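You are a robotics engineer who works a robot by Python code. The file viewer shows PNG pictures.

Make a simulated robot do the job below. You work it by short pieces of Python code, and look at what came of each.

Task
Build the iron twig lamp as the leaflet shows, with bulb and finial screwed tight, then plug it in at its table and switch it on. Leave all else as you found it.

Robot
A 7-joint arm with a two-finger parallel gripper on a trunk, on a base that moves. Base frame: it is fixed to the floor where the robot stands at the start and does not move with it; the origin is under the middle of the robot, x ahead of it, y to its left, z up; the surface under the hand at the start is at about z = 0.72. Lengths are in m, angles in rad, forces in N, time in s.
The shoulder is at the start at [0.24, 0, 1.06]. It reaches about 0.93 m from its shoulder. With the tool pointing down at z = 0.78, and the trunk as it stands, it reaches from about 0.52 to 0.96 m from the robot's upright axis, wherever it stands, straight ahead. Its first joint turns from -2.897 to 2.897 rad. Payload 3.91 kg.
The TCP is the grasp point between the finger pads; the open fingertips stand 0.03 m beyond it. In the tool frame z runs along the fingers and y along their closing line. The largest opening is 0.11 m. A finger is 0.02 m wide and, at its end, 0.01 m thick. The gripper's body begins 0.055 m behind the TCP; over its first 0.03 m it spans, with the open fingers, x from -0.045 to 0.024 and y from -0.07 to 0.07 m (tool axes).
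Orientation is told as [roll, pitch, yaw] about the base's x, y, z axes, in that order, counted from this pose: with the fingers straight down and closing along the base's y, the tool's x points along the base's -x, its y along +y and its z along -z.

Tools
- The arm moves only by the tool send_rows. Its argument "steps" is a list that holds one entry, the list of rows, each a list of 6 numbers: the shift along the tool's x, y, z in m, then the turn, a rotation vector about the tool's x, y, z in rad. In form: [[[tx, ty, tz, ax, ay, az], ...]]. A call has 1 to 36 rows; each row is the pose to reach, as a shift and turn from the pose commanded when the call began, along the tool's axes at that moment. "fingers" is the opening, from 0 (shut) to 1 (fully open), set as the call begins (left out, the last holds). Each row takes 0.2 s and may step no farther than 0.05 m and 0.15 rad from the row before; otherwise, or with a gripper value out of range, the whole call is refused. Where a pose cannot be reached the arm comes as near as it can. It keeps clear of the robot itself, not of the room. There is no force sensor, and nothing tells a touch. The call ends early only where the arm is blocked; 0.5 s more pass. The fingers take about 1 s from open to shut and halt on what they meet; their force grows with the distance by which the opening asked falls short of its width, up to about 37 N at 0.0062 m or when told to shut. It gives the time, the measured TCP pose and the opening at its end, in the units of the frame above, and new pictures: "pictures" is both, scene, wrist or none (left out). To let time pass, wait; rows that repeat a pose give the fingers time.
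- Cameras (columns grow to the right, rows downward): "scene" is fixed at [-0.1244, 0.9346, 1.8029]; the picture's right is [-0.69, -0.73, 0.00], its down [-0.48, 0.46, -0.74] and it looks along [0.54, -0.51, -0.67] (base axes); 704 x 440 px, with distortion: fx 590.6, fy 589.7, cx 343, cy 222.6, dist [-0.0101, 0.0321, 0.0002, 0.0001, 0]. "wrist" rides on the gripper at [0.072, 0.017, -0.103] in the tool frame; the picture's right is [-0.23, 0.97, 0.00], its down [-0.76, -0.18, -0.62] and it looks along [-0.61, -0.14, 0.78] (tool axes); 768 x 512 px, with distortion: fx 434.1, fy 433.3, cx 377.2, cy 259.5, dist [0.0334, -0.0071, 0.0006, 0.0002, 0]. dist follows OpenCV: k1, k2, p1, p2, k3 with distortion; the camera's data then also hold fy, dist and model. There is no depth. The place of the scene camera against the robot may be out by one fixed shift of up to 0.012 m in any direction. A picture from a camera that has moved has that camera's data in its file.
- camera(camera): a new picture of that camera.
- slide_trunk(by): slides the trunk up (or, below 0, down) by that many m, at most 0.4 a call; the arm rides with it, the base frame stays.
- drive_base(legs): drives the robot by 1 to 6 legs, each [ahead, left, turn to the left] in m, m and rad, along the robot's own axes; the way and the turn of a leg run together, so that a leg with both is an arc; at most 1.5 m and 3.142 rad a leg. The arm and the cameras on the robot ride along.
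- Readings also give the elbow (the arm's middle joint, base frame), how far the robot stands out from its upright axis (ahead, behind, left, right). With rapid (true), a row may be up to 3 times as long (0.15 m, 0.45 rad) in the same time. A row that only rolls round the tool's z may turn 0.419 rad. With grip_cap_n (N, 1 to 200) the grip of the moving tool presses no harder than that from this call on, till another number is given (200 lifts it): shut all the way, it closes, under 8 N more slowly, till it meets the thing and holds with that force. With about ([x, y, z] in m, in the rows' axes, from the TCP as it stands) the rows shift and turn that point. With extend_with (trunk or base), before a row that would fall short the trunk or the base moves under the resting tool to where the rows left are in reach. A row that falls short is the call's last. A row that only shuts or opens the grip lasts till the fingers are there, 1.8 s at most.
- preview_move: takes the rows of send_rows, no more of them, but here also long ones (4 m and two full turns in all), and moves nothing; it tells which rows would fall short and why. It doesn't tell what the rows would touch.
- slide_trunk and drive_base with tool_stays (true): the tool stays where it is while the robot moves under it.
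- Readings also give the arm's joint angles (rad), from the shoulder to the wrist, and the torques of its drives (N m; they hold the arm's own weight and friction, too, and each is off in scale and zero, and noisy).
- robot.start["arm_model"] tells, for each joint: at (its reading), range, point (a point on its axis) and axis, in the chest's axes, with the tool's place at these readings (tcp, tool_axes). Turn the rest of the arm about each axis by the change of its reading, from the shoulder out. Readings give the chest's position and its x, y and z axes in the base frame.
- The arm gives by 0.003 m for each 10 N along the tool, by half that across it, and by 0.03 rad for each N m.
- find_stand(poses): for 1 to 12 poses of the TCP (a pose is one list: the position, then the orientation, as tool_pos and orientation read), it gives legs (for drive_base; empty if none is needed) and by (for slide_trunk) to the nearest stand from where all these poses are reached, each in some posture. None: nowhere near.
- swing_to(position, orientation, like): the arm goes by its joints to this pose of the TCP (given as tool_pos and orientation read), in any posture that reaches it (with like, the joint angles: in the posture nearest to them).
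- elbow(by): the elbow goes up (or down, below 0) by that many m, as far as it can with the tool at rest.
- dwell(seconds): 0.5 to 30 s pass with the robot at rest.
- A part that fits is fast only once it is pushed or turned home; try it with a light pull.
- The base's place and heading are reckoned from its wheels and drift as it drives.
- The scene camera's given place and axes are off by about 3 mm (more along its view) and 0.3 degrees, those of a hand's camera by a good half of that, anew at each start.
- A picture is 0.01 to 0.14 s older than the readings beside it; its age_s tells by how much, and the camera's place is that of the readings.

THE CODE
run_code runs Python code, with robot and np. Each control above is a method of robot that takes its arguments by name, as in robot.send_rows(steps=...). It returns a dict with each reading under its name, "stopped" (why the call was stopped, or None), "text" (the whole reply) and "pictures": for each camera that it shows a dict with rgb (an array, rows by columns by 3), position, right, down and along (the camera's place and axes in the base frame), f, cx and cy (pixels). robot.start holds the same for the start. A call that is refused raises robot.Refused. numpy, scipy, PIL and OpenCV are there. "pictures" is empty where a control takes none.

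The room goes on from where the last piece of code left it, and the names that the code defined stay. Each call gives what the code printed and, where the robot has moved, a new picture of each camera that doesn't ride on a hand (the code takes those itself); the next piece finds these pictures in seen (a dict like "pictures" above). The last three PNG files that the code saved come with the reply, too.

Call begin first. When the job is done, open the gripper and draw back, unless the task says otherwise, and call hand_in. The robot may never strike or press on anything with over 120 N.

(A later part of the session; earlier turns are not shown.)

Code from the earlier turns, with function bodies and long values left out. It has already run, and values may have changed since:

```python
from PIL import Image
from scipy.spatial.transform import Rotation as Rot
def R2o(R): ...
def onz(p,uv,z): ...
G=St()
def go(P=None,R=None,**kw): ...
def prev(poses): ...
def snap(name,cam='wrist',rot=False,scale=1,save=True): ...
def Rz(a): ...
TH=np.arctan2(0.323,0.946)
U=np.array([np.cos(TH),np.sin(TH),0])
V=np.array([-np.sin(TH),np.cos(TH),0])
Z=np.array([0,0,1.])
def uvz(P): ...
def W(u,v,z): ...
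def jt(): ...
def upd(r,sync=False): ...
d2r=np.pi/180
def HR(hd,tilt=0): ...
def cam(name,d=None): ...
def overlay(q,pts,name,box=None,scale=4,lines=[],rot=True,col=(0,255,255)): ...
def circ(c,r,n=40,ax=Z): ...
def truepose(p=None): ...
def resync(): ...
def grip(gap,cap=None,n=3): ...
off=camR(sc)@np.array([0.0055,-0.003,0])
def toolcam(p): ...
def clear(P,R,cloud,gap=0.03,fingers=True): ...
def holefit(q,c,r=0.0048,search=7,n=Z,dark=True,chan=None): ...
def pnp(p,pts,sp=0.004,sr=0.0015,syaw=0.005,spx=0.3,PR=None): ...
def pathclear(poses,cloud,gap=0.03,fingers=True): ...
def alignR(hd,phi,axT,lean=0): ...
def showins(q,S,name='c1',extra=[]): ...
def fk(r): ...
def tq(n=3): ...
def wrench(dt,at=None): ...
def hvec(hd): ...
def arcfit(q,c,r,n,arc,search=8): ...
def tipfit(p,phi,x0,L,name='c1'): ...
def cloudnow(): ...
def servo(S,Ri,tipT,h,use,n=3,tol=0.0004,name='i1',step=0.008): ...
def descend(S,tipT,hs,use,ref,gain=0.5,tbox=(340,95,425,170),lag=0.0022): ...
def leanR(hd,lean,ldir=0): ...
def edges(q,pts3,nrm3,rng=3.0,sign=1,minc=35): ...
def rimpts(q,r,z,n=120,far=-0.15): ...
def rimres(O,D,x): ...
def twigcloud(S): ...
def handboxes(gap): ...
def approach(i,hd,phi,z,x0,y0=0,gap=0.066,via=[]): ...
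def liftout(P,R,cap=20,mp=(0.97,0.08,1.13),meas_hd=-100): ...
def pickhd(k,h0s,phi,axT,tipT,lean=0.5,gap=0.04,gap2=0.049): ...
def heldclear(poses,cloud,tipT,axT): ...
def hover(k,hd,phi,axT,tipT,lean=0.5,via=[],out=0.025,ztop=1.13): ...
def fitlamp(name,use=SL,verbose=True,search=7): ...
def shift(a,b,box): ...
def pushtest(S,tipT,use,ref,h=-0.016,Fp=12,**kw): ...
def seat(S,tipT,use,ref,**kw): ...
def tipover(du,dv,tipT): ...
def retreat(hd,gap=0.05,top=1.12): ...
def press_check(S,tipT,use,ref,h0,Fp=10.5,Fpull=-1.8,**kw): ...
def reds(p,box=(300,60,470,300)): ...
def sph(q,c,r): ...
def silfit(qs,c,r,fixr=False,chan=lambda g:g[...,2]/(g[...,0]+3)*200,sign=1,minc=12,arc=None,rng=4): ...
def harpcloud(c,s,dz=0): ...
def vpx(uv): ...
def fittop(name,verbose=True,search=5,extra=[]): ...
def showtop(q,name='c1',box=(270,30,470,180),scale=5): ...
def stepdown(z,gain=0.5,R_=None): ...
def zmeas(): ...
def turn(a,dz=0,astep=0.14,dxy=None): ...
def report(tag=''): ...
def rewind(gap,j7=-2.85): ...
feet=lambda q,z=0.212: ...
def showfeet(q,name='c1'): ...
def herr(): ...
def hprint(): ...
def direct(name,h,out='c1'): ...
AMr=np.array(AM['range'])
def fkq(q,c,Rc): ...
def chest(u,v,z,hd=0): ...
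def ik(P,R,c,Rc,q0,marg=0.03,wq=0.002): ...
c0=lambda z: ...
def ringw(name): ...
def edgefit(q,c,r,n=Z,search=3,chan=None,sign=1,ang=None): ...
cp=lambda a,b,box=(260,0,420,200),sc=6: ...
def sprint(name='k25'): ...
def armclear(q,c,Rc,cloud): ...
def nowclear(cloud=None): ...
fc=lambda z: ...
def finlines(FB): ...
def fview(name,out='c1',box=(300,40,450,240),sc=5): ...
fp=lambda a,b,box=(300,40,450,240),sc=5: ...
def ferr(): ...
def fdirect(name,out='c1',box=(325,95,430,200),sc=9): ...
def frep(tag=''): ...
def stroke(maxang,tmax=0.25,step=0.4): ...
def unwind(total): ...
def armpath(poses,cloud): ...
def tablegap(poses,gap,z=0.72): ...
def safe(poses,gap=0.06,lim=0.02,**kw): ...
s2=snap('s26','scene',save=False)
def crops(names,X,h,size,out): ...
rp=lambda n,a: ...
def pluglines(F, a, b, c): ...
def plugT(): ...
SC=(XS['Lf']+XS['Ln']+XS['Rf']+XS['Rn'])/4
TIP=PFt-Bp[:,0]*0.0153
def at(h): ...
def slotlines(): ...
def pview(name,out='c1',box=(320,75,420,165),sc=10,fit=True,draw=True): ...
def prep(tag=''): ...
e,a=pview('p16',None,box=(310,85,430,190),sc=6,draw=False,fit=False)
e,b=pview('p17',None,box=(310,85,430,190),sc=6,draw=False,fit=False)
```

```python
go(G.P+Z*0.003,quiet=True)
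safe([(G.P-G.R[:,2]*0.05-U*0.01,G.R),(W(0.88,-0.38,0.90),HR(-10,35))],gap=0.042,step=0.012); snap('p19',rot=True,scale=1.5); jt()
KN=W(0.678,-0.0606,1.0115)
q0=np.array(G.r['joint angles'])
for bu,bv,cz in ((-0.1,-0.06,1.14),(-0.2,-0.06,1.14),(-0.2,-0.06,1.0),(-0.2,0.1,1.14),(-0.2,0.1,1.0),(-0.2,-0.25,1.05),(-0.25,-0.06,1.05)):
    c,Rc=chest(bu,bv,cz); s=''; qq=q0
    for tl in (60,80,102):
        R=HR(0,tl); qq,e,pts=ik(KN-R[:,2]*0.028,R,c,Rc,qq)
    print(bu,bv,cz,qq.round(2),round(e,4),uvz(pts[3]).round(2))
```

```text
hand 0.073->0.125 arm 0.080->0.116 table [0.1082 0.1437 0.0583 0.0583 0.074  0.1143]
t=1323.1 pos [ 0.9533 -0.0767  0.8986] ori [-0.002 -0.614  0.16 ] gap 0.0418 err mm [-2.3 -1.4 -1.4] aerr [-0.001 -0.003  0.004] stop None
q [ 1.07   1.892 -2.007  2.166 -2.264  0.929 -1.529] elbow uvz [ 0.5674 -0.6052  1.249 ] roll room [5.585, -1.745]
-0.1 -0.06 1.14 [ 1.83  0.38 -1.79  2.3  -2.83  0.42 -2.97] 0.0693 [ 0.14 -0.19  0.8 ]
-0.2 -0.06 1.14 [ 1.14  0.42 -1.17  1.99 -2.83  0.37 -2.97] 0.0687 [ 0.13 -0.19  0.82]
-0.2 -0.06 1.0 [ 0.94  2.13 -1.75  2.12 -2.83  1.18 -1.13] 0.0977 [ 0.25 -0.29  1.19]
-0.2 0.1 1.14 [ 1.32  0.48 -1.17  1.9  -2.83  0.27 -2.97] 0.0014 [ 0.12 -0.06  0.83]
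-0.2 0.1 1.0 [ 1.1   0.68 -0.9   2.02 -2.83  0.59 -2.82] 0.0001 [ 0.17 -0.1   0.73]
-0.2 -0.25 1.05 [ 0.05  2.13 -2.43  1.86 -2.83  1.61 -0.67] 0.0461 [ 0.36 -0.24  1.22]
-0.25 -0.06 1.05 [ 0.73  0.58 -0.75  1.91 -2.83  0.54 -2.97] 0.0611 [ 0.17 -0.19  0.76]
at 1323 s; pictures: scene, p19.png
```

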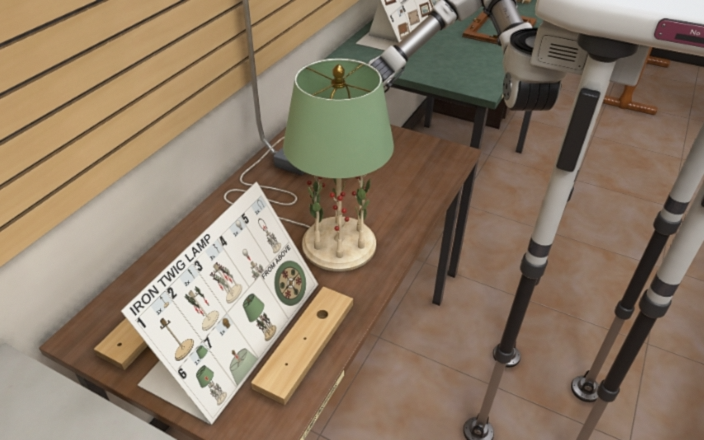

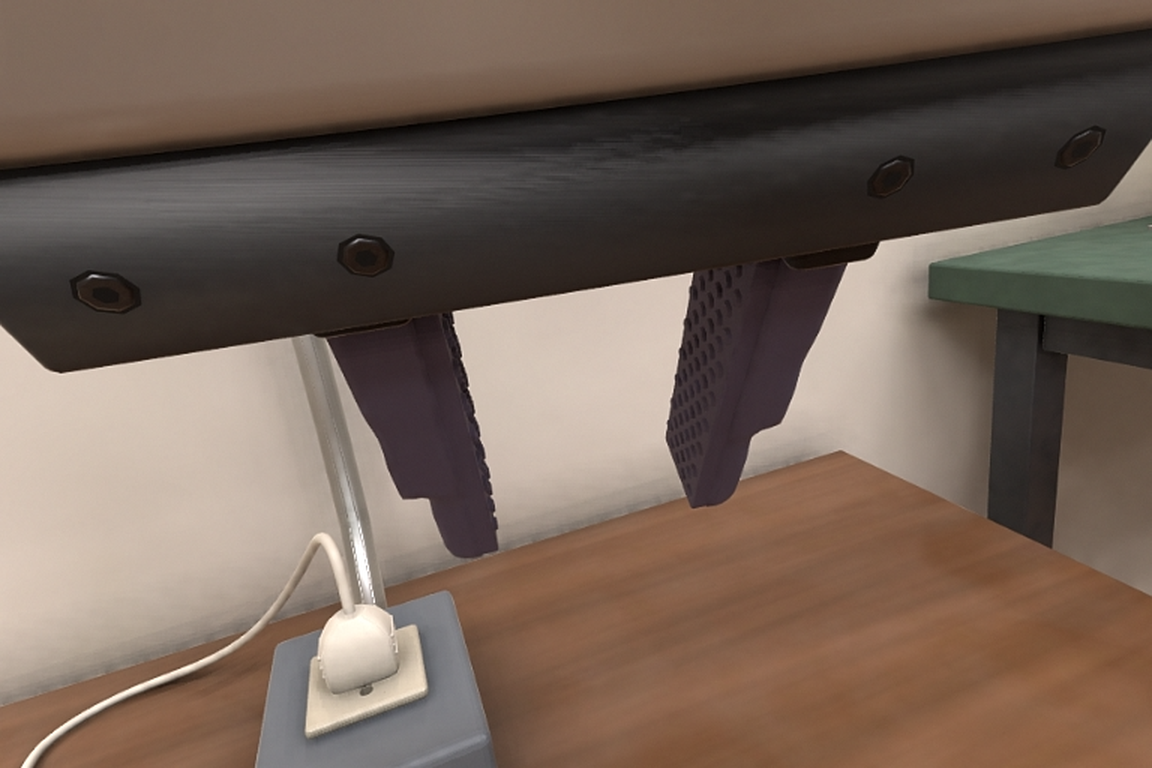

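```python
def Rk(roll,tilt=102): return Rot.from_rotvec(U*roll*d2r).as_matrix()@HR(0,tilt)
def Pk(R,back=0.0): return KN-U*back-R[:,2]*0.028
poses=[list(Pk(R,b))+list(R2o(R)) for R,b in ((Rk(0),0),(Rk(45),0),(Rk(-45),0),(Rk(0),0.1))]
print(robot.find_stand(poses=[[float(x) for x in p] for p in poses])['text'])
rng=np.random.default_rng(0)
for bu,bv,cz in ((-0.1,-0.06,1.14),(-0.2,-0.06,1.14),(-0.2,-0.06,1.0),(-0.2,-0.25,1.0),(-0.1,-0.3,1.0),(-0.2,0.1,1.0)):
    c,Rc=chest(bu,bv,cz); R=Rk(0); best=[]
    for k in range(12):
        qq,e,pts=ik(Pk(R),R,c,Rc,np.array([1.1,1.2,-1.4,2.0,0,0,0])+rng.normal(0,1,7)*[.3,.3,.3,.2,1.5,.8,1.5])
        mg=np.min(np.minimum(qq-AMr[:,0],AMr[:,1]-qq))
        if e<0.002: best.append((round(mg,2),qq.round(2).tolist(),uvz(pts[3]).round(2).tolist()))
    print(bu,bv,cz,sorted(best)[::-1][:2])
```

```text
legs: [[0.0, -0.075, 0.0]]
by: 0.0
-0.1 -0.06 1.14 [(np.float64(0.26), [2.08, 0.19, -2.16, 2.3, -0.27, -0.45, 0.38], [0.14, -0.12, 0.78]), (np.float64(0.26), [1.84, 0.29, -1.98, 2.3, -0.43, -0.49, 0.62], [0.15, -0.15, 0.79])]
-0.2 -0.06 1.14 [(np.float64(0.56), [1.16, 0.82, -1.62, 2.0, -0.74, -0.75, 1.42], [0.18, -0.29, 0.89]), (np.float64(0.56), [1.16, 0.64, -1.5, 2.0, -0.69, -0.63, 1.2], [0.16, -0.24, 0.85])]
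-0.2 -0.06 1.0 [(np.float64(0.44), [1.07, 1.49, -1.63, 2.12, -0.34, -1.07, 1.69], [0.24, -0.36, 0.97]), (np.float64(0.44), [1.07, 1.4, -1.58, 2.12, -0.34, -1.04, 1.6], [0.24, -0.35, 0.94])]
-0.2 -0.25 1.0 [(np.float64(0.59), [0.55, 1.22, -1.43, 1.98, -0.43, -1.33, 1.35], [0.35, -0.4, 0.88]), (np.float64(0.59), [0.5, 1.02, -1.28, 1.98, -0.51, -1.23, 1.17], [0.33, -0.37, 0.82])]
-0.1 -0.3 1.0 [(np.float64(0.38), [0.33, 0.8, -1.21, 2.18, -0.69, -1.4, 0.93], [0.4, -0.36, 0.76]), (np.float64(0.38), [0.3, 0.75, -1.16, 2.18, -0.71, -1.36, 0.89], [0.39, -0.34, 0.75])]
-0.2 0.1 1.0 [(np.float64(0.55), [1.37, 1.21, -1.44, 2.02, -0.25, -0.57, 1.41], [0.14, -0.23, 0.88]), (np.float64(0.55), [1.37, 1.19, -1.42, 2.02, -0.23, -0.56, 1.36], [0.14, -0.22, 0.87])]
at 1323 s; pictures: scene
```

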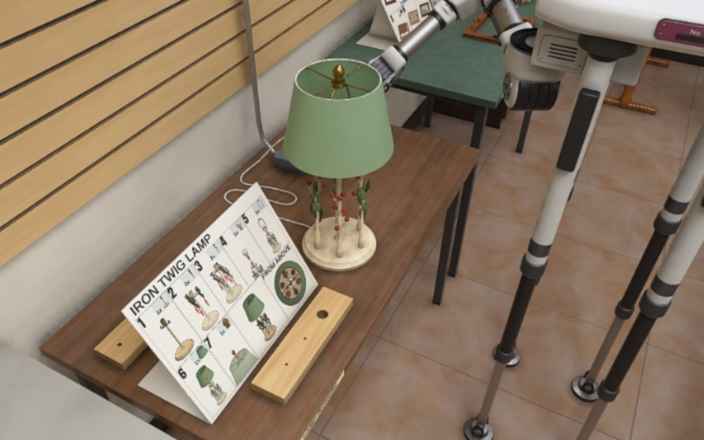

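```python
safe([(W(0.82,-0.45,0.95),HR(-40,0)),(W(0.80,-0.45,0.95),HR(-120,5)),(W(0.76,-0.45,0.95),HR(-185,28))],gap=0.042,step=0.03,astep=0.14); jt()
grip(0.1)
p=snap('b0',save=False); q=cam('b0')
overlay(q,[],'c1',box=(0,0,768,400),scale=2,lines=[circ(W(0.128,-0.324,0),0.34,49),circ(W(-0.2,-0.25,0),0.34,49),circ(W(-0.2,-0.25,0),0.5,49)]);
```

```text
hand 0.131->0.212 arm 0.131->0.244 table [0.2158 0.2439 0.1527 0.1522 0.2    0.2376]
t=1329.0 pos [ 0.8641 -0.1809  0.9498] ori [ 0.002 -0.486 -2.898] gap 0.0418 err mm [-0.5 -0.6 -0.2] aerr [-0.001 -0.003  0.003] stop None
q [ 1.107  1.936 -1.941  1.801 -0.983  1.548  0.59 ] elbow uvz [ 0.5538 -0.6065  1.2705] roll room [2.443, -3.665]
gap asked 0.1 got 0.1002 None
at 1330 s; pictures: scene, c1.png
```

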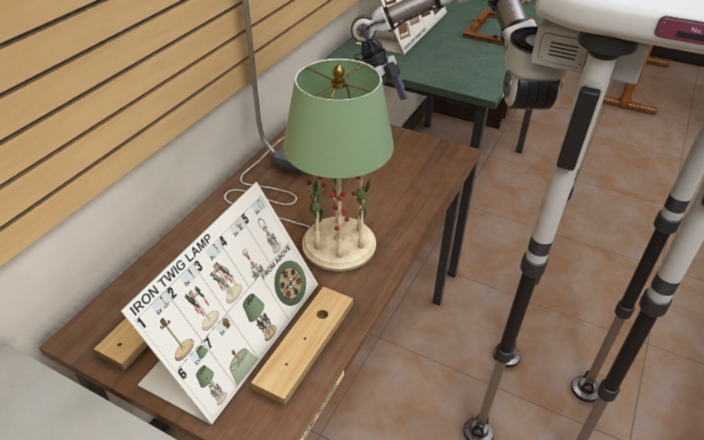

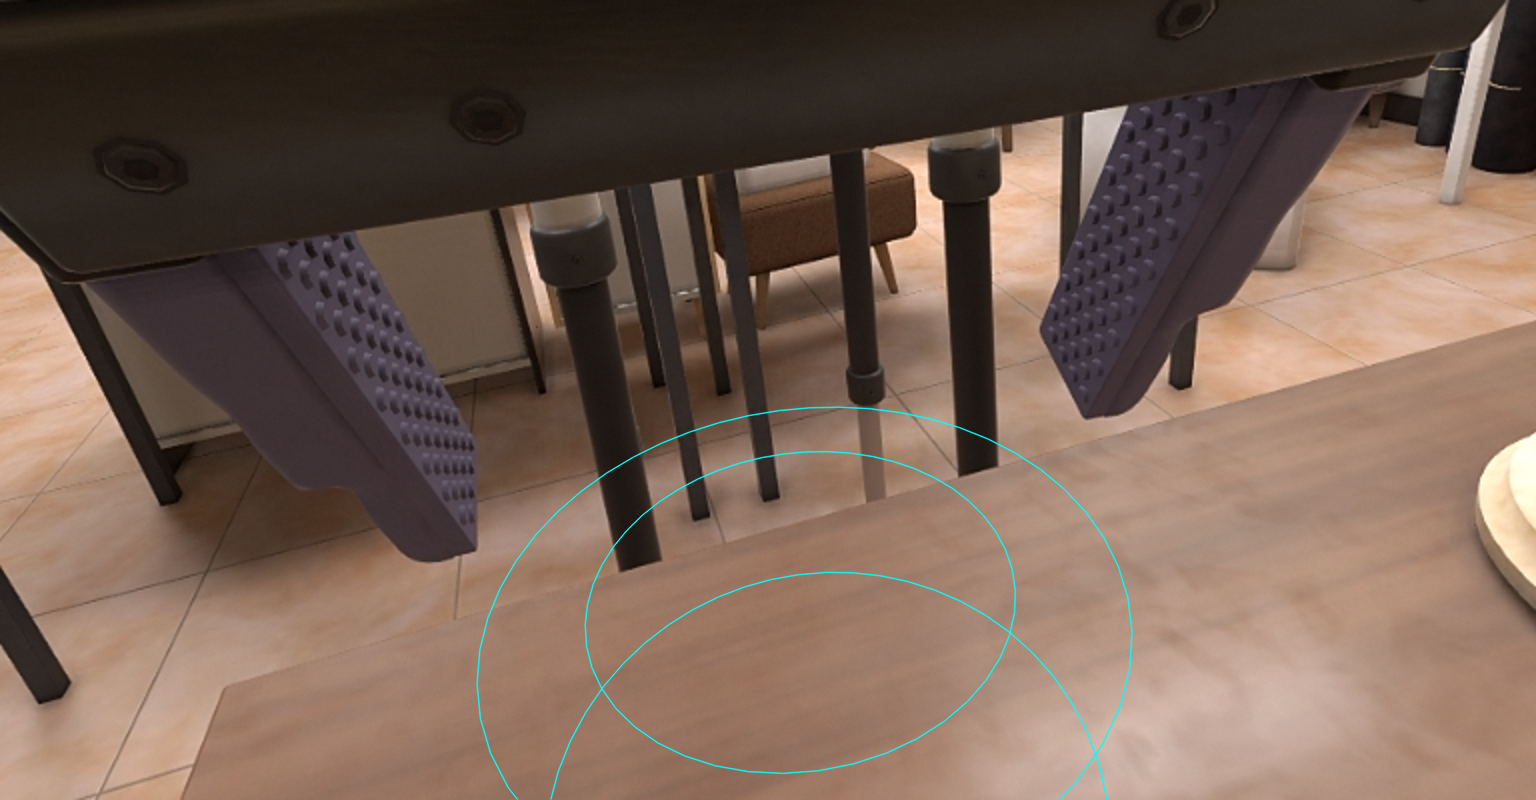

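```python
for a,b in ((700,518),(769,498),(1182,386),(660,386),(722,393),(170,502),(54,697),(540,392)):
    uv=np.array([767-((a+.5)/2-.5),399-((b+.5)/2-.5)]); print((a,b),uvz(onz(q,uv,0.0)).round(3))
safe([(W(0.76,-0.45,1.05),HR(-200,45))],gap=0.1,step=0.03,astep=0.14); jt()
p=snap('b1',rot=True,scale=2)
```

```text
(700, 518) [-0.408 -0.368  0.   ]
(769, 498) [-0.41  -0.237  0.   ]
(1182, 386) [-0.403  0.642  0.   ]
(660, 386) [-0.911 -0.36   0.   ]
(722, 393) [-0.813 -0.234  0.   ]
(170, 502) [-0.927 -1.377  0.   ]
(54, 697) [-0.421 -1.378  0.   ]
(540, 392) [-1.02 -0.63  0.  ]
hand 0.196->0.196 arm 0.260->0.262 table [0.2757 0.3013 0.2088 0.2092 0.2643 0.3008]
t=1331.7 pos [ 0.8627 -0.1812  1.0491] ori [-0.006 -0.784  3.128] gap 0.1002 err mm [-1.9 -0.9 -0.9] aerr [ 0.004 -0.001  0.002] stop None
q [ 1.084  1.993 -1.901  1.59  -0.621  1.864  0.716] elbow uvz [ 0.559  -0.5985  1.2894] roll room [2.443, -3.84]
at 1332 s; pictures: scene, b1.png
```

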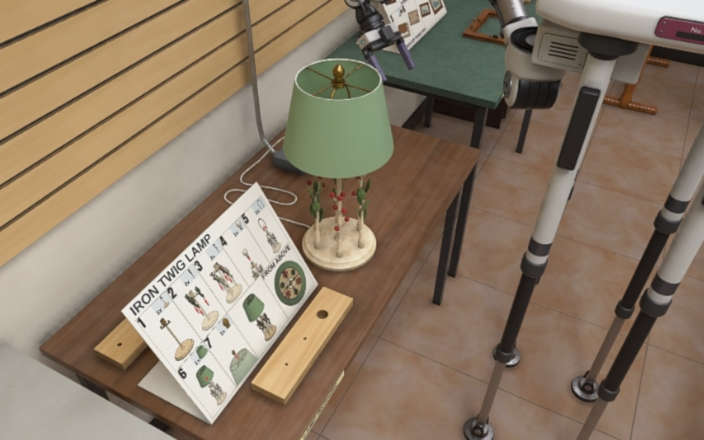

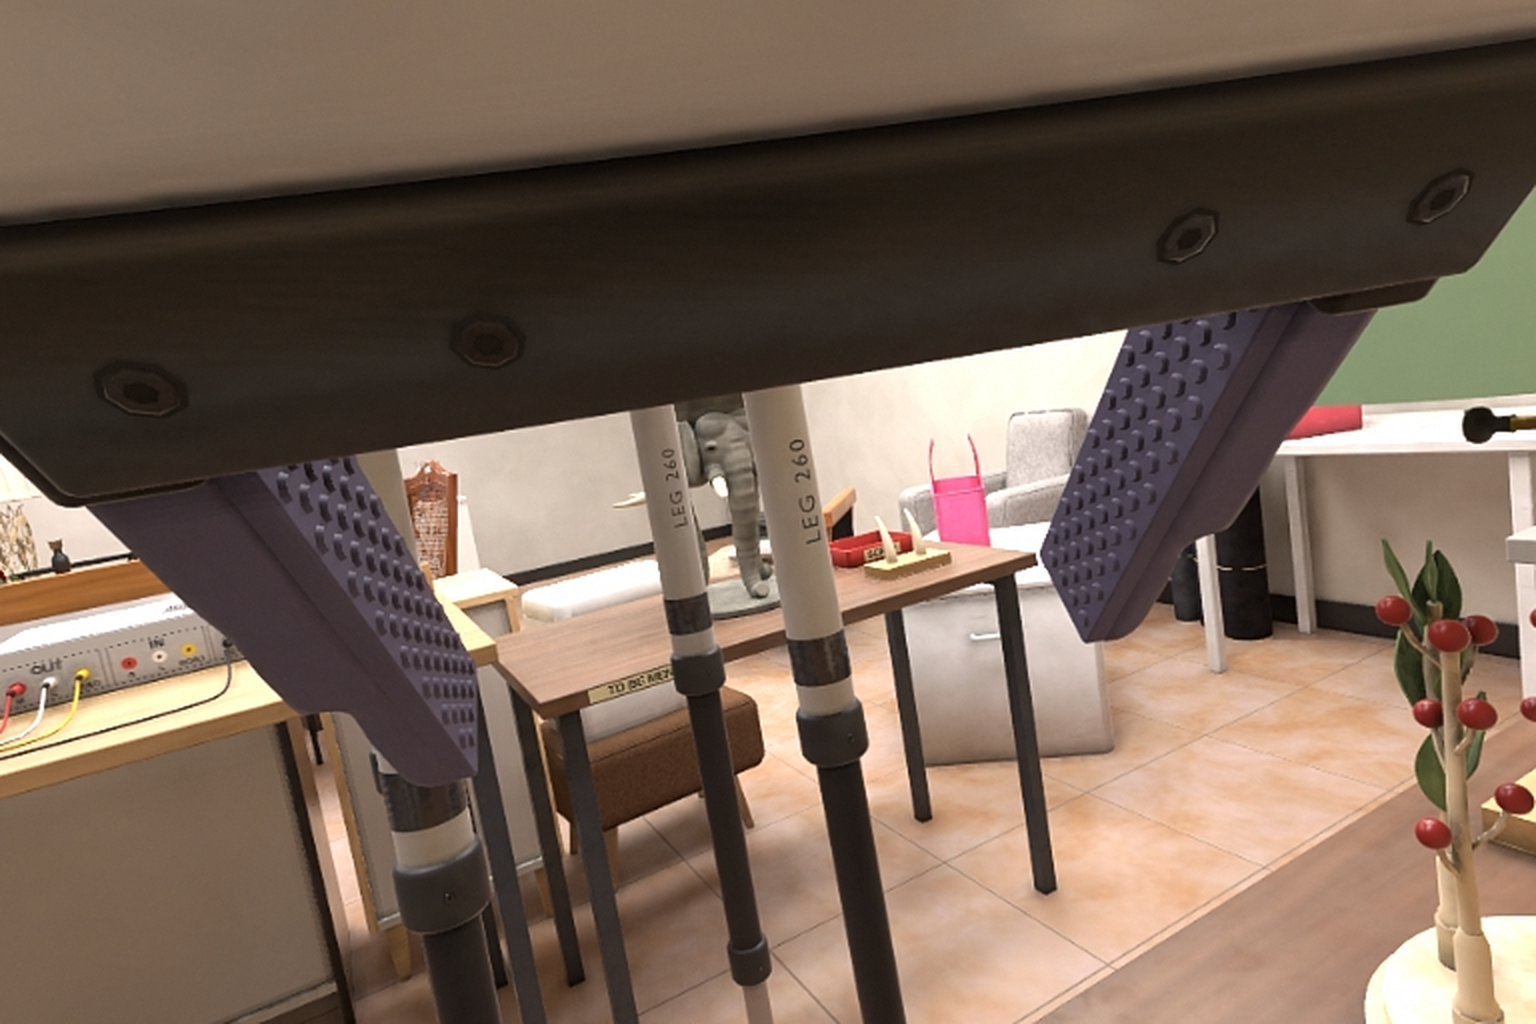

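```python
def chest2(bu,bv,cz,hd): return W(bu,bv,cz)+0.143*hvec(hd),Rz(TH+hd*d2r)
for bu,bv,cz,hd in ((0.02,-0.45,1.14,0),(0.02,-0.45,1.0,0),(0.02,-0.55,1.05,0),(0.02,-0.55,1.05,25),(0.02,-0.65,1.05,35),(0.02,0.3,1.1,0),(0.02,0.4,1.1,-30),(0.02,0.45,1.05,-45)):
    c,Rc=chest2(bu,bv,cz,hd); R=Rk(0); best=[]
    for k in range(10):
        qq,e,pts=ik(Pk(R),R,c,Rc,np.array([0.6,1.2,-1.4,2.0,0,-0.8,1])+rng.normal(0,1,7)*[.6,.3,.4,.2,1.5,.8,1.5])
        if e>0.002: continue
        mg=np.min(np.minimum(qq-AMr[:,0],AMr[:,1]-qq)); ok=True
        for R2,b in ((Rk(45),0),(Rk(-45),0),(Rk(0),0.1)):
            q2,e2,_=ik(Pk(R2,b),R2,c,Rc,qq); ok&=e2<0.002; mg=min(mg,np.min(np.minimum(q2-AMr[:,0],AMr[:,1]-q2)))
        if ok: best.append((round(float(mg),2),qq.round(2).tolist(),uvz(pts[3]).round(2).tolist()))
    print(bu,bv,cz,hd,sorted(best)[::-1][:2])
```

```text
0.02 -0.45 1.14 0 [(0.44, [-0.24, 0.37, -1.05, 1.93, -1.32, -1.37, 1.07], [0.4, -0.38, 0.81]), (0.43, [1.1, -0.4, -2.04, 1.93, -1.74, -0.77, 1.04], [0.22, -0.3, 0.81])]
0.02 -0.45 1.0 0 [(0.12, [-0.25, 0.8, -1.1, 2.05, -0.99, -1.68, 0.86], [0.52, -0.35, 0.76]), (0.08, [1.39, -0.59, -2.39, 2.05, -1.5, -0.81, 0.56], [0.25, -0.23, 0.71])]
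0.02 -0.55 1.05 0 [(0.27, [-0.58, 0.75, -0.89, 1.69, -1.15, -1.56, 1.02], [0.47, -0.38, 0.8]), (0.16, [-0.49, 0.84, -1.05, 1.69, -1.04, -1.67, 1.07], [0.5, -0.39, 0.82])]
0.02 -0.55 1.05 25 [(0.25, [0.26, 0.69, -1.14, 2.0, -1.05, -1.57, 0.96], [0.47, -0.37, 0.78]), (0.23, [0.27, 0.71, -1.17, 2.0, -1.04, -1.59, 0.97], [0.48, -0.38, 0.79])]
0.02 -0.65 1.05 35 [(0.32, [0.21, 0.74, -0.96, 1.76, -1.07, -1.51, 1.02], [0.45, -0.38, 0.8]), (0.28, [0.24, 0.77, -1.01, 1.76, -1.04, -1.54, 1.04], [0.46, -0.39, 0.81])]
0.02 0.3 1.1 0 [(0.39, [2.14, 1.45, -1.88, 2.07, 1.26, 0.42, 0.06], [0.1, -0.02, 1.05]), (0.39, [1.44, 0.23, -0.39, 2.07, 1.46, -1.0, -0.86], [0.29, 0.19, 0.76])]
0.02 0.4 1.1 -30 [(0.35, [1.61, 1.05, -1.66, 2.08, -0.03, 0.08, 1.11], [0.1, -0.0, 0.92]), (0.35, [1.61, 1.04, -1.66, 2.08, -0.09, 0.08, 1.17], [0.1, -0.0, 0.92])]
0.02 0.45 1.05 -45 [(0.35, [1.19, 1.14, -1.55, 2.05, -0.17, -0.02, 1.36], [0.09, -0.04, 0.9]), (0.35, [1.19, 1.14, -1.55, 2.05, -0.35, -0.02, 1.54], [0.09, -0.04, 0.9])]
at 1332 s; pictures: none, as the robot has not moved
```

```python
grip(0.03)
safe([(W(0.78,-0.42,1.05),HR(-170,0)),(W(0.78,-0.36,1.05),HR(-80,0))],gap=0.03,step=0.03,astep=0.14)
r=upd(robot.drive_base(legs=[[-0.095,-0.13,0]])); print(uvz(np.r_[r['robot x, y, heading'][:2],0]),r['robot x, y, heading'],r['stopped']); resync(); print(uvz(G.P)); jt()
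c=np.array(G.r['chest position']); Rc=np.array(G.r['chest axes']).T
qk,e,pts=ik(Pk(Rk(0)),Rk(0),c,Rc,np.array([-0.24,0.45,-1.05,1.93,-1.32,-1.37,1.07])); print(qk.round(2),e,uvz(pts[3]))
def tabledist(p,rad):
    x=uvz(p); d=np.maximum(np.array([0.52,-0.655,0.0])-x,x-np.array([1.15,0.535,0.72])); return np.linalg.norm(np.maximum(d,0))-rad
def jpath(qa,qb):
    cl=cloudnow(); out=[]
    for s in np.linspace(0,1,25):
        q_=qa+(qb-qa)*s; pts,P,R=fkq(q_,c,Rc)
        out.append([clear(P,R,cl,0.03),armclear(q_,c,Rc,cl).min(),tabledist(pts[3],0.08),tabledist(pts[5],0.065),tabledist(P,0.13),uvz(P)[0],uvz(P)[1],P[2]])
    return np.array(out)
qa=np.array(G.r['joint angles'])
for P,R in ((W(0.62,-0.30,1.02),HR(15,90)),(W(0.58,-0.25,1.02),HR(15,95)),(W(0.50,-0.10,1.0),HR(5,98))):
    qb,e,pts=ik(P,R,c,Rc,qk); o_=jpath(qa,qb); print(qb.round(2),round(e,4),uvz(pts[3]).round(2),o_.min(0).round(3),o_.max(0)[5:].round(3))
```

```text
gap asked 0.03 got 0.03 None
hand 0.095->0.095 arm 0.156->0.156 table [0.3536 0.387  0.2969 0.2992 0.3231 0.3632]
t=1337.6 pos [ 0.8524 -0.0894  1.0485] ori [ 0.002  0.005 -1.063] gap 0.03 err mm [-2.1 -0.7 -1.5] aerr [0.005 0.001 0.004] stop None
[ 0.0394 -0.4567  0.    ] [0.1849, -0.4195, 0.339] None
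[ 0.6851 -0.494   1.0487]
q [ 1.187  1.777 -1.4    2.093 -1.306  1.609 -0.808] elbow uvz [ 0.4429 -0.7707  1.2289] roll room None
[-0.23  0.36 -1.08  1.93 -1.35 -1.39  1.09] 2.160628314236143e-06 [ 0.4068 -0.3891  0.8181]
[-0.36 -0.39 -0.22  2.54 -0.66 -0.57  0.47] 0.0573 [ 0.18 -0.48  0.8 ] [ 0.035  0.116  0.052  0.196  0.138  0.564 -0.493  0.988] [ 0.685 -0.167  1.319]
[-0.42 -0.45 -0.44  2.54 -1.18 -0.61  0.79] 0.0401 [ 0.16 -0.49  0.81] [ 0.009  0.091  0.053  0.213  0.148  0.562 -0.493  0.998] [ 0.688 -0.129  1.283]
[-0.36 -0.07 -1.11  2.23 -1.63 -1.3   0.96] 0.0 [ 0.26 -0.43  0.79] [-0.018  0.018  0.052  0.245  0.151  0.5   -0.493  1.   ] [ 0.706 -0.039  1.219]
at 1340 s; pictures: scene
```

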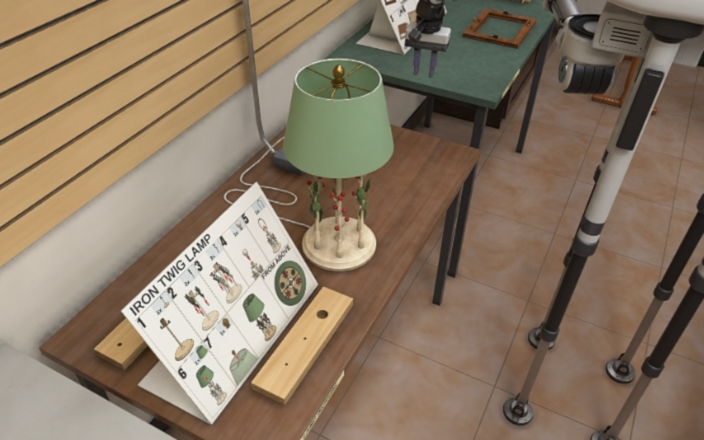

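```python
Pret,Rret=W(0.45,-0.09,1.0),HR(5,100)
qr,e,pts=ik(Pret,Rret,c,Rc,qk); print(qr.round(2),e,uvz(pts[3]).round(2),uvz(pts[0]))
for d in (0.9,1.1,1.3):
    qm=qr+np.array([d,0,0,0,0,0,0]); o_=jpath(qa,qm); o2=jpath(qm,qr); _,Pm,Rm=fkq(qm,c,Rc)
    print(d,uvz(Pm).round(3),o_.min(0).round(3),o_.max(0)[5:].round(3),'| arc',o2.min(0)[:5].round(3))
```

```text
[-0.41 -0.04 -1.21  2.19 -1.73 -1.43  0.98] 2.194219445569142e-05 [ 0.26 -0.42  0.79] [ 0.2772 -0.453   1.2497]
0.9 [ 0.669 -0.363  1.   ] [ 0.012  0.054  0.063  0.18   0.15   0.669 -0.493  1.   ] [ 0.761 -0.207  1.205] | arc [0.03  0.072 0.16  0.18  0.15 ]
1.1 [ 0.679 -0.442  1.   ] [ 0.05   0.082  0.072  0.18   0.15   0.679 -0.493  1.   ] [ 0.782 -0.249  1.205] | arc [0.03  0.072 0.155 0.18  0.15 ]
1.3 [ 0.673 -0.522  1.   ] [ 0.086  0.119  0.083  0.18   0.15   0.673 -0.522  1.   ] [ 0.797 -0.289  1.205] | arc [0.03  0.072 0.15  0.18  0.15 ]
at 1340 s; pictures: none, as the robot has not moved
```

```python
go(W(0.68,-0.56,1.05),HR(-90,0),step=0.02); jt()
qa=np.array(G.r['joint angles']); qm=qr+np.array([1.45,0,0,0,0,0,0]); print(jpath(qa,qm).min(0).round(3))
for s in (0.3,0.7,1.0):
    qs=qa+(qm-qa)*s; _,Pm,Rm=fkq(qs,c,Rc)
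    r=upd(robot.swing_to(position=[float(x) for x in Pm],orientation=[float(x) for x in R2o(Rm)],like=[float(x) for x in qs]),sync=True)
    dq=np.array(r['joint angles'])-qs; print(s,r['stopped'],dq.round(2),uvz(np.array(r['elbow'])).round(2),uvz(G.P).round(3))
    if np.abs(dq).max()>0.5: break
```

```text
t=1341.1 pos [ 0.8227 -0.31    1.0484] ori [-0.002  0.001 -1.236] gap 0.03 err mm [-1.8  0.2 -1.6] aerr [0.    0.002 0.006] stop None
q [ 1.328  1.77  -1.401  2.066 -1.311  1.625 -0.805] elbow uvz [ 0.3971 -0.7825  1.2291] roll room [2.094, -2.269]
[ 0.146  0.158  0.097  0.18   0.15   0.658 -0.582  1.   ]
0.3 None [ 0.04  0.35 -0.23  0.    0.41 -0.35 -0.24] [ 0.42 -0.79  1.16] [ 0.788 -0.379  1.094]
Traceback (most recent call last):
  File "code188", line 6, in <module>
    r=upd(robot.swing_to(position=[float(x) for x in Pm],orientation=[float(x) for x in R2o(Rm)],like=[float(x) for x in qs]),sync=True)
          ~~~~~~~~~~~~~~^^^^^^^^^^^^^^^^^^^^^^^^^^^^^^^^^^^^^^^^^^^^^^^^^^^^^^^^^^^^^^^^^^^^^^^^^^^^^^^^^^^^^^^^^^^^^^^^^^^^^
Refused: it found no way there; nothing moved
at 1344 s; pictures: scene
```

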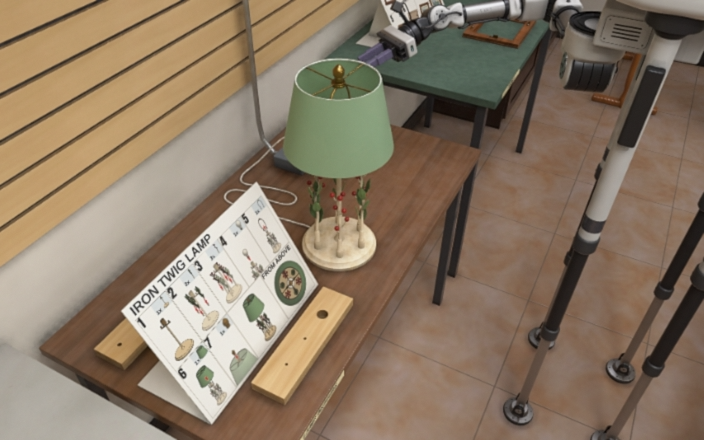

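```python
resync(); jt(); print(uvz(G.P),uvz(G.R[:,2]).round(2),uvz(G.R[:,0]).round(2))
Q=Rz(45*d2r); B0=np.r_[G.r['robot x, y, heading'][:2],0]; B1=W(0.04,0.42,0)
virt=lambda P,R:(B0+Q@(P-B1),Q@R)
r=upd(robot.slide_trunk(by=-0.2,tool_stays=True)); resync(); jt(); print(G.r['chest position'],G.r['stands out'])
Pv,Rv=virt(Pk(Rk(0),0.06),Rk(0)); print(uvz(Pv))
Rmid=virt(Pv,Rk(-80))[1]
print(Rot.from_matrix(G.R.T@Rmid).as_rotvec(),Rot.from_matrix(G.R.T@Rv).as_rotvec())
prev([(Pv+Z*0.03,Rmid),(Pv,Rv)]);
```

```text
q [ 1.283  1.581 -1.576  2.103 -1.026  0.354 -0.511] elbow uvz [ 0.418  -0.7892  1.1633] roll room None
[ 0.7893 -0.3799  1.0948] [ 0.5   0.81 -0.31] [0.21 0.23 0.95]
q [ 1.253  1.826 -1.197  1.943 -0.801  0.595 -0.339] elbow uvz [ 0.4145 -0.7695  1.0614] roll room None
[0.3139, -0.3729, 0.9585] [0.79, 0.34, 0.34, 0.389]
[ 0.7683 -0.4076  1.0057]
[0.29   0.2669 1.6695] [0.804  0.3352 2.9741]
every row is in reach
at 1347 s; pictures: scene
```

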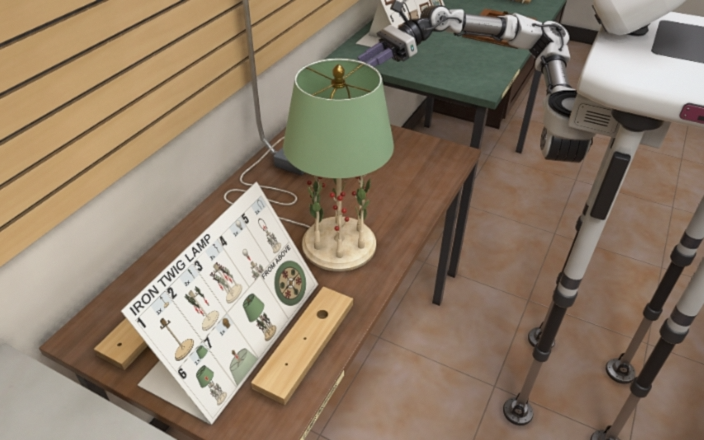

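```python
safe([(Pv+Z*0.04,Rmid),(Pv,Rv)],gap=0.03,step=0.02,astep=0.1); jt()
for seq in ((0,45),(0,-45),(0,45,90)):
    prev([virt(Pk(Rk(a),0),Rk(a)) for a in seq])
prev([virt(Pk(Rk(0),0.2),Rk(0))]);
```

```text
hand 0.168->0.185 arm 0.313->0.313 table [0.2341 0.289  0.2645 0.2645 0.1544 0.1881]
t=1354.4 pos [ 0.8581 -0.137   1.0034] ori [ 3.136 -1.361 -2.019] gap 0.03 err mm [-0.7  0.4 -2.3] aerr [0.001 0.001 0.003] stop None
q [ 1.405  1.332 -1.445  2.286  0.393 -0.084  1.059] elbow uvz [ 0.3722 -0.7895  0.8781] roll room [3.142, -4.887]
every row is in reach
every row is in reach
every row is in reach
every row is in reach
at 1354 s; pictures: scene
```

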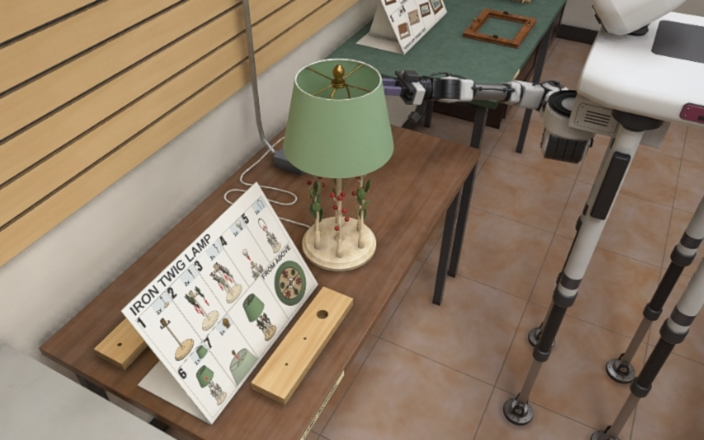

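```python
hdnow=(G.r['robot x, y, heading'][2]-TH)/d2r; B0=np.r_[G.r['robot x, y, heading'][:2],0]
Q=Rz((42+hdnow)*d2r); B1=W(0.02,0.35,0)
Pv,Rv=virt(Pk(Rk(0),0.135),Rk(0)); print(uvz(Pv))
safe([(Pv,Rv)],gap=0.03,step=0.02,astep=0.1); jt(); print(G.r['stands out'])
def driveto(u,v,hd=None):
    x,y,h=G.r['robot x, y, heading']; d=W(u,v,0)-np.array([x,y,0]); f=np.array([np.cos(h),np.sin(h),0]); l=np.cross(Z,f)
    legs=[[float(d@f),float(d@l),0.0]] if hd is None else [[0.0,0.0,float(TH+hd*d2r-h)]]
    r=upd(robot.drive_base(legs=legs)); resync(); x,y,h=r['robot x, y, heading']
    print('base',uvz(np.array([x,y,0])).round(3),round((h-TH)/d2r,1),r['stopped'],'TCP',uvz(G.P).round(3),'elbow',uvz(np.array(r['elbow'])).round(2)); return r
driveto(0,0,hd=-42)
driveto(0.02,0.1);
```

```text
[ 0.6819 -0.4242  1.0057]
hand 0.186->0.200 arm 0.324->0.348 table [0.2422 0.289  0.2645 0.2645 0.1549 0.1881]
t=1355.8 pos [ 0.7816 -0.1813  1.0042] ori [ 3.135 -1.362 -2.06 ] gap 0.03 err mm [-0.7 -0.2 -1.5] aerr [0.    0.002 0.003] stop None
q [ 1.662  1.306 -1.471  2.543  0.414 -0.136  1.058] elbow uvz [ 0.2832 -0.8039  0.8656] roll room [3.142, -4.189]
[0.686, 0.34, 0.34, 0.425]
base [ 0.036 -0.455  0.   ] -42.3 None TCP [ 0.533 -0.874  1.004] elbow [-0.02 -0.88  0.87]
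base [0.019 0.107 0.   ] -42.3 None TCP [ 0.518 -0.309  1.002] elbow [-0.03 -0.32  0.86]
at 1362 s; pictures: scene
```

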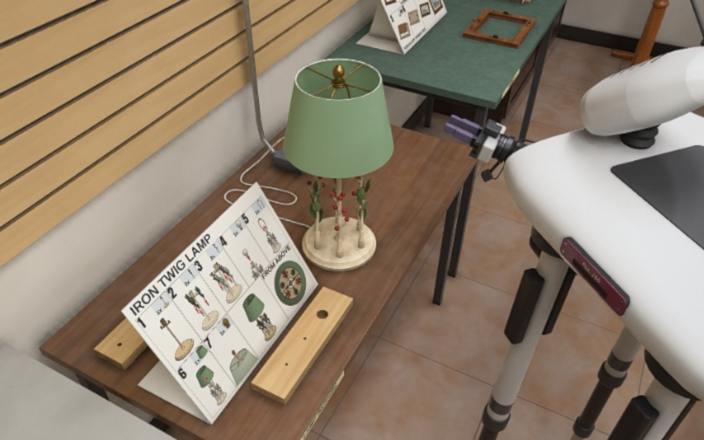

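```python
p=snap('w0',save=False); q=cam('w0'); LA=lambda z:W(0.72,-0.0604,z)
overlay(q,[KN],'c1',box=(0,0,768,400),scale=2,lines=[circ(LA(1.032),0.125,73),circ(LA(1.202),0.09,73),circ(LA(1.0115)-U*0.042,0.0085,n=U)]);
s=snap('s30','scene',save=False); s2=dict(s); s2['position']=np.array(s['position'])+off
overlay(s2,[G.P+G.R@np.array([0,sg*0.02,0.03]) for sg in (1,-1)],'c2',box=(270,40,530,280),scale=4,lines=[circ(LA(1.032),0.125,73)],rot=False);
```

```text
Traceback (most recent call last):
  File "code192", line 3, in <module>
    overlay(q,[KN],'c1',box=(0,0,768,400),scale=2,lines=[circ(LA(1.032),0.125,73),circ(LA(1.202),0.09,73),circ(LA(1.0115)-U*0.042,0.0085,n=U)]);
                                                                                                          ~~~~^^^^^^^^^^^^^^^^^^^^^^^^^^^^^^^
  File "code20", line 31, in circ
    a=np.linspace(0,2*np.pi,n); e1=np.cross(ax,[0.3,1,0.1]);e1/=np.linalg.norm(e1);e2=np.cross(ax,e1)
TypeError: only integer scalar arrays can be converted to a scalar index
at 1362 s; pictures: none, as the robot has not moved
```

```python
overlay(q,[KN],'c1',box=(0,0,768,400),scale=2,lines=[circ(LA(1.032),0.125,73),circ(LA(1.202),0.09,73),circ(KN,0.0085,33,U)]);
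s=snap('s30','scene',save=False); s2=dict(s); s2['position']=np.array(s['position'])+off
overlay(s2,[G.P+G.R@np.array([0,sg*0.02,0.03]) for sg in (1,-1)],'c2',box=(270,40,530,280),scale=4,lines=[circ(LA(1.032),0.125,73)],rot=False);
```

```text
at 1362 s; pictures: c1.png, c2.png
```

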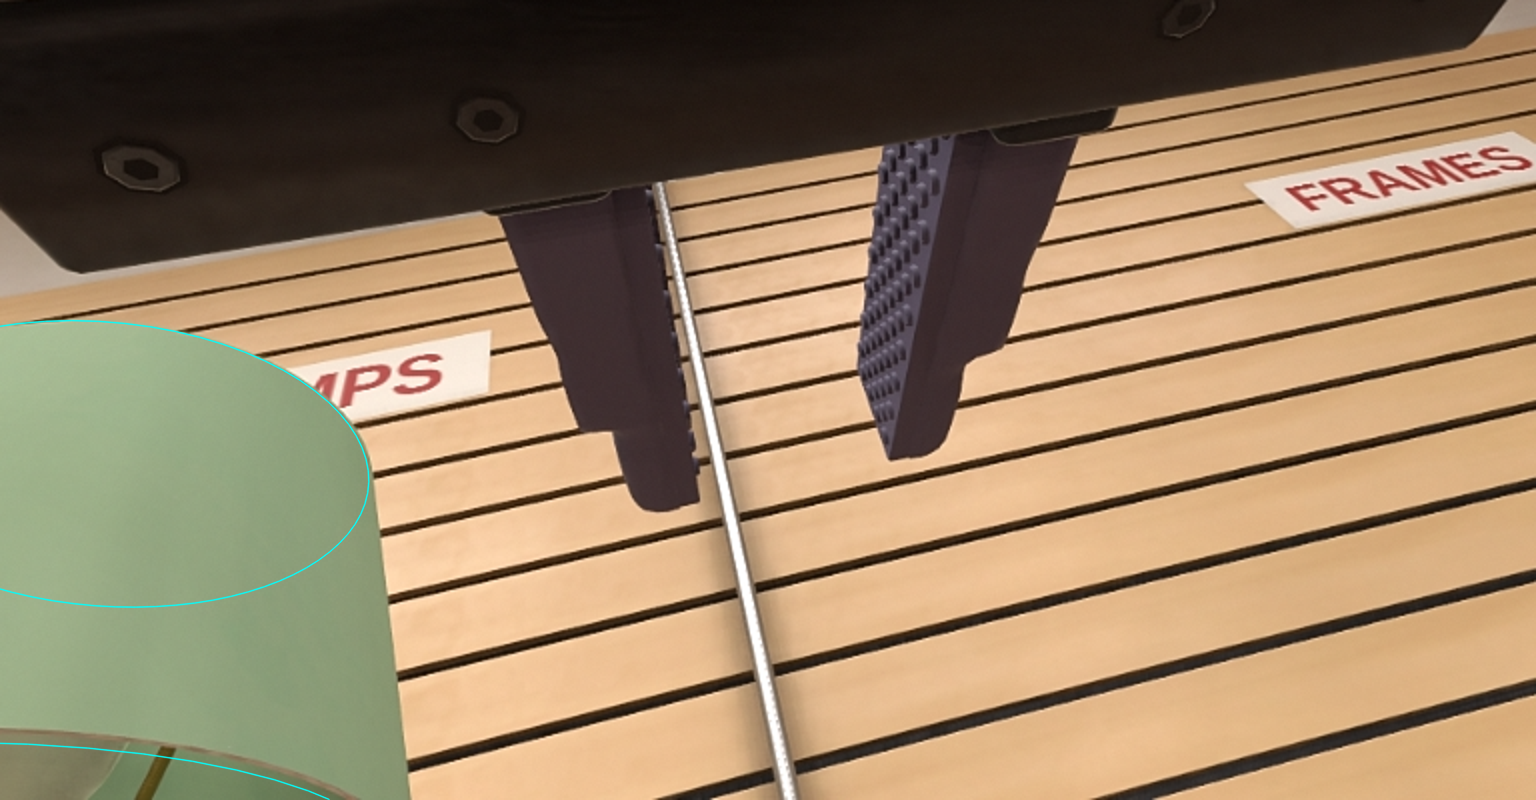

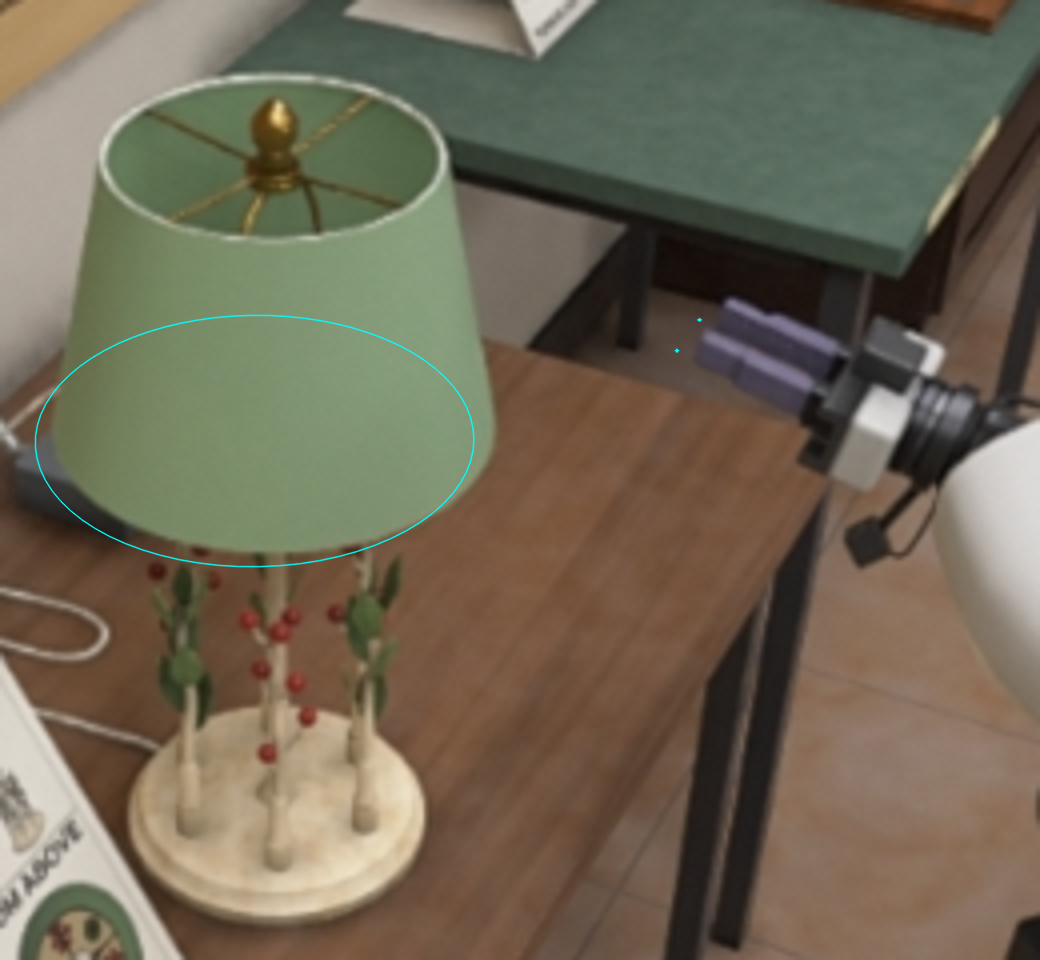

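```python
driveto(0.02,0.352)
go(Pk(Rk(0),0.075),Rk(0),step=0.015,hold=2); jt()
p=snap('w1',save=False); q=cam('w1')
overlay(q,[KN],'c1',box=(100,0,668,330),scale=3,lines=[circ(LA(1.032),0.125,73),circ(KN,0.0085,33,U)]);
```

```text
base [0.022 0.356 0.   ] -42.2 None TCP [ 0.518 -0.062  1.004] elbow [-0.03 -0.07  0.87]
t=1366.2 pos [0.5607 0.1278 1.0054] ori [ 3.14  -1.363 -2.811] gap 0.03 err mm [-3.6 -0.8 -0.3] aerr [-0.     0.002  0.   ] stop None
q [ 1.44   1.248 -1.429  2.457  0.368 -0.264  1.033] elbow uvz [ 0.0323 -0.1074  0.8465] roll room [3.142, -3.491]
at 1366 s; pictures: scene, c1.png
```

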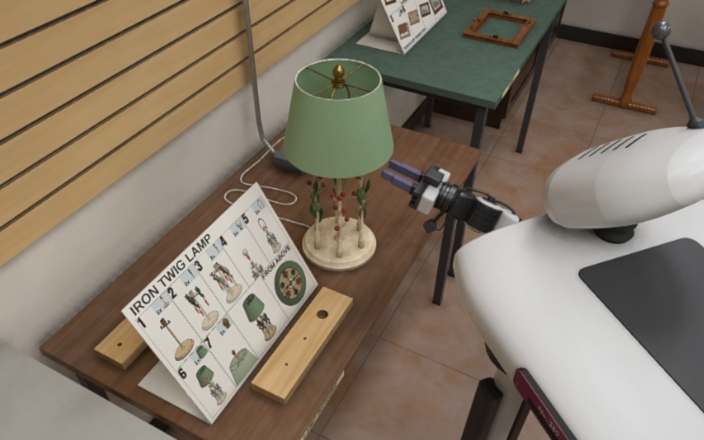

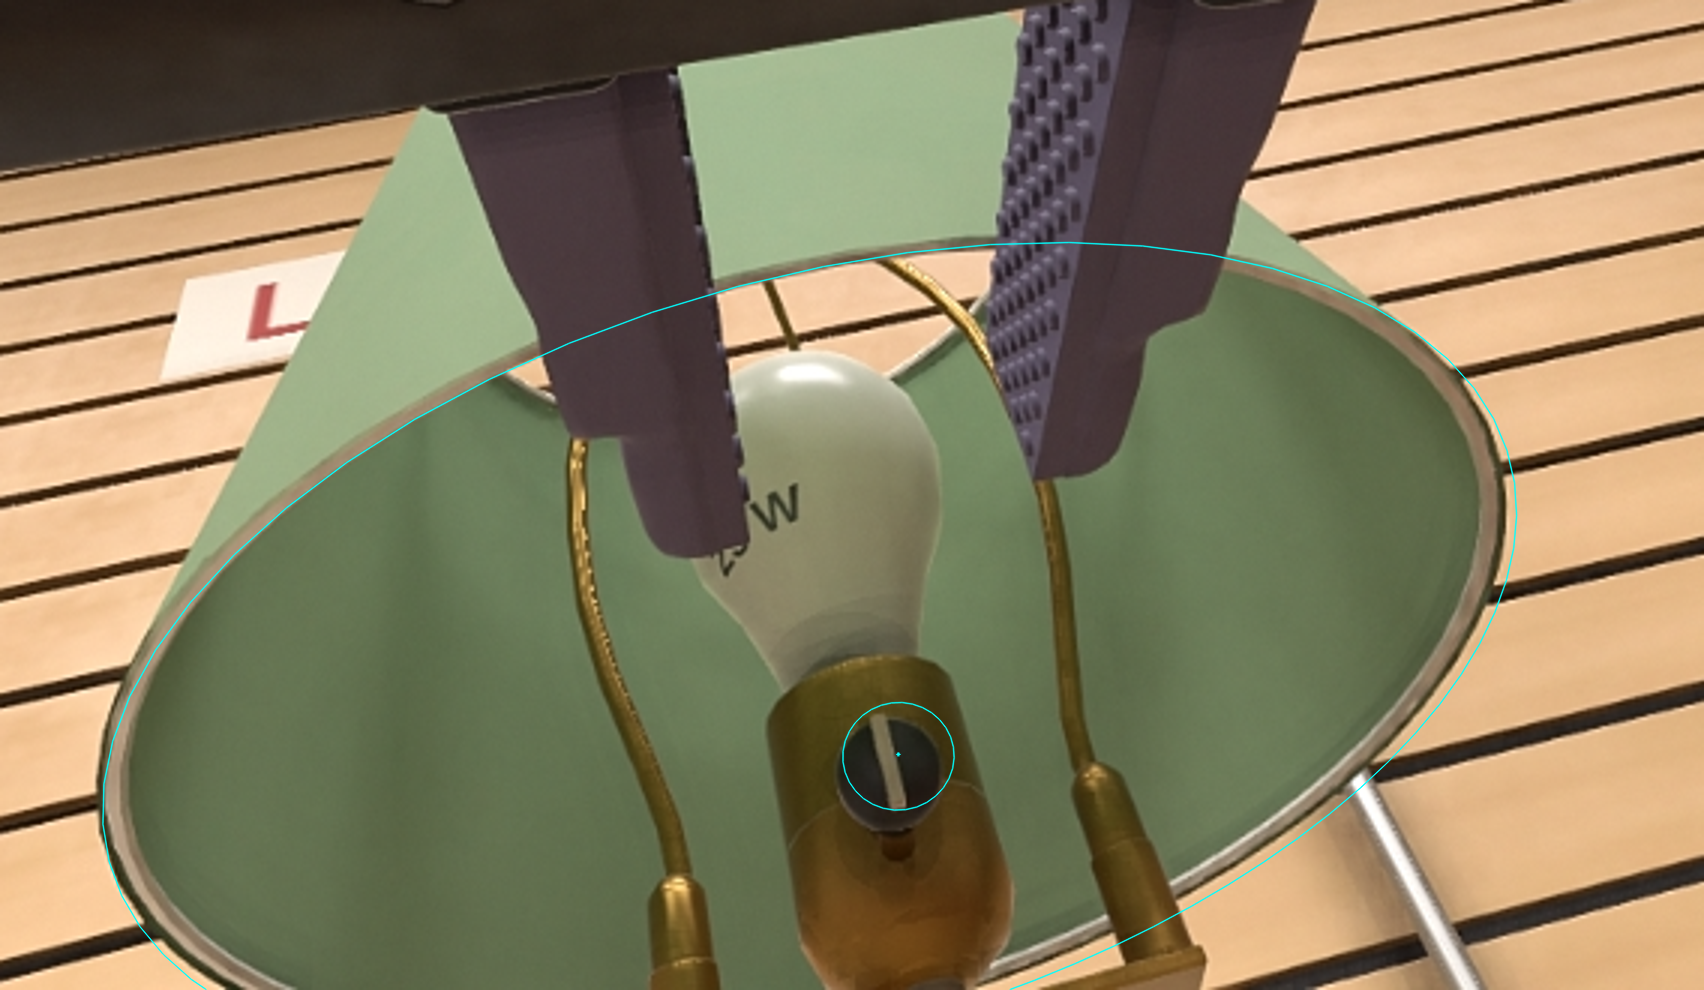

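```python
grip(0.04)
def Rk2(hd,tilt=102): return HR(hd,tilt)
safe([(W(0.60,-0.025,0.995),Rk2(-18,98))],gap=0.04,lim=0.012,step=0.012,astep=0.06,hold=2); jt(); snap('w2',save=False)
safe([(W(0.60,-0.095,0.995),Rk2(15,98))],gap=0.04,lim=0.012,step=0.012,astep=0.06,hold=2); jt(); snap('w3',save=False)
safe([(Pk(Rk(0),0.03),Rk(0))],gap=0.04,lim=0.012,step=0.012,astep=0.06,hold=2); jt(); snap('w4',save=False)
crops(('w1','w2','w3','w4'),KN-Z*0.002,45,630,'c1')
```

```text
gap asked 0.04 got 0.0402 None
hand 0.014->0.026 arm 0.139->0.139 table [0.2379 0.2853 0.2574 0.2574 0.1522 0.1862]
Traceback (most recent call last):
  File "code195", line 4, in <module>
    safe([(W(0.60,-0.025,0.995),Rk2(-18,98))],gap=0.04,lim=0.012,step=0.012,astep=0.06,hold=2); jt(); snap('w2',save=False)
    ~~~~^^^^^^^^^^^^^^^^^^^^^^^^^^^^^^^^^^^^^^^^^^^^^^^^^^^^^^^^^^^^^^^^^^^^^^^^^^^^^^^^^^^^^^
  File "code170", line 20, in safe
    return path(poses,**kw)
  File "code12", line 18, in path
    if not t.startswith('every row'): raise Short('preview: '+t)
                                      ^^^^^^^^^^^^^^^^^^^^^^^^^^
Short: preview: would fall short: row 4, 5, 6, 7, 8 (row 4: joint 4 at its end (1 is at the shoulder); short by 0.004 m and 0.035 rad; the last pose is in reach with the trunk moved by -0.1 m; with extend_with the robot looks for a place from which the rows are in reach)
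at 1367 s; pictures: scene
```

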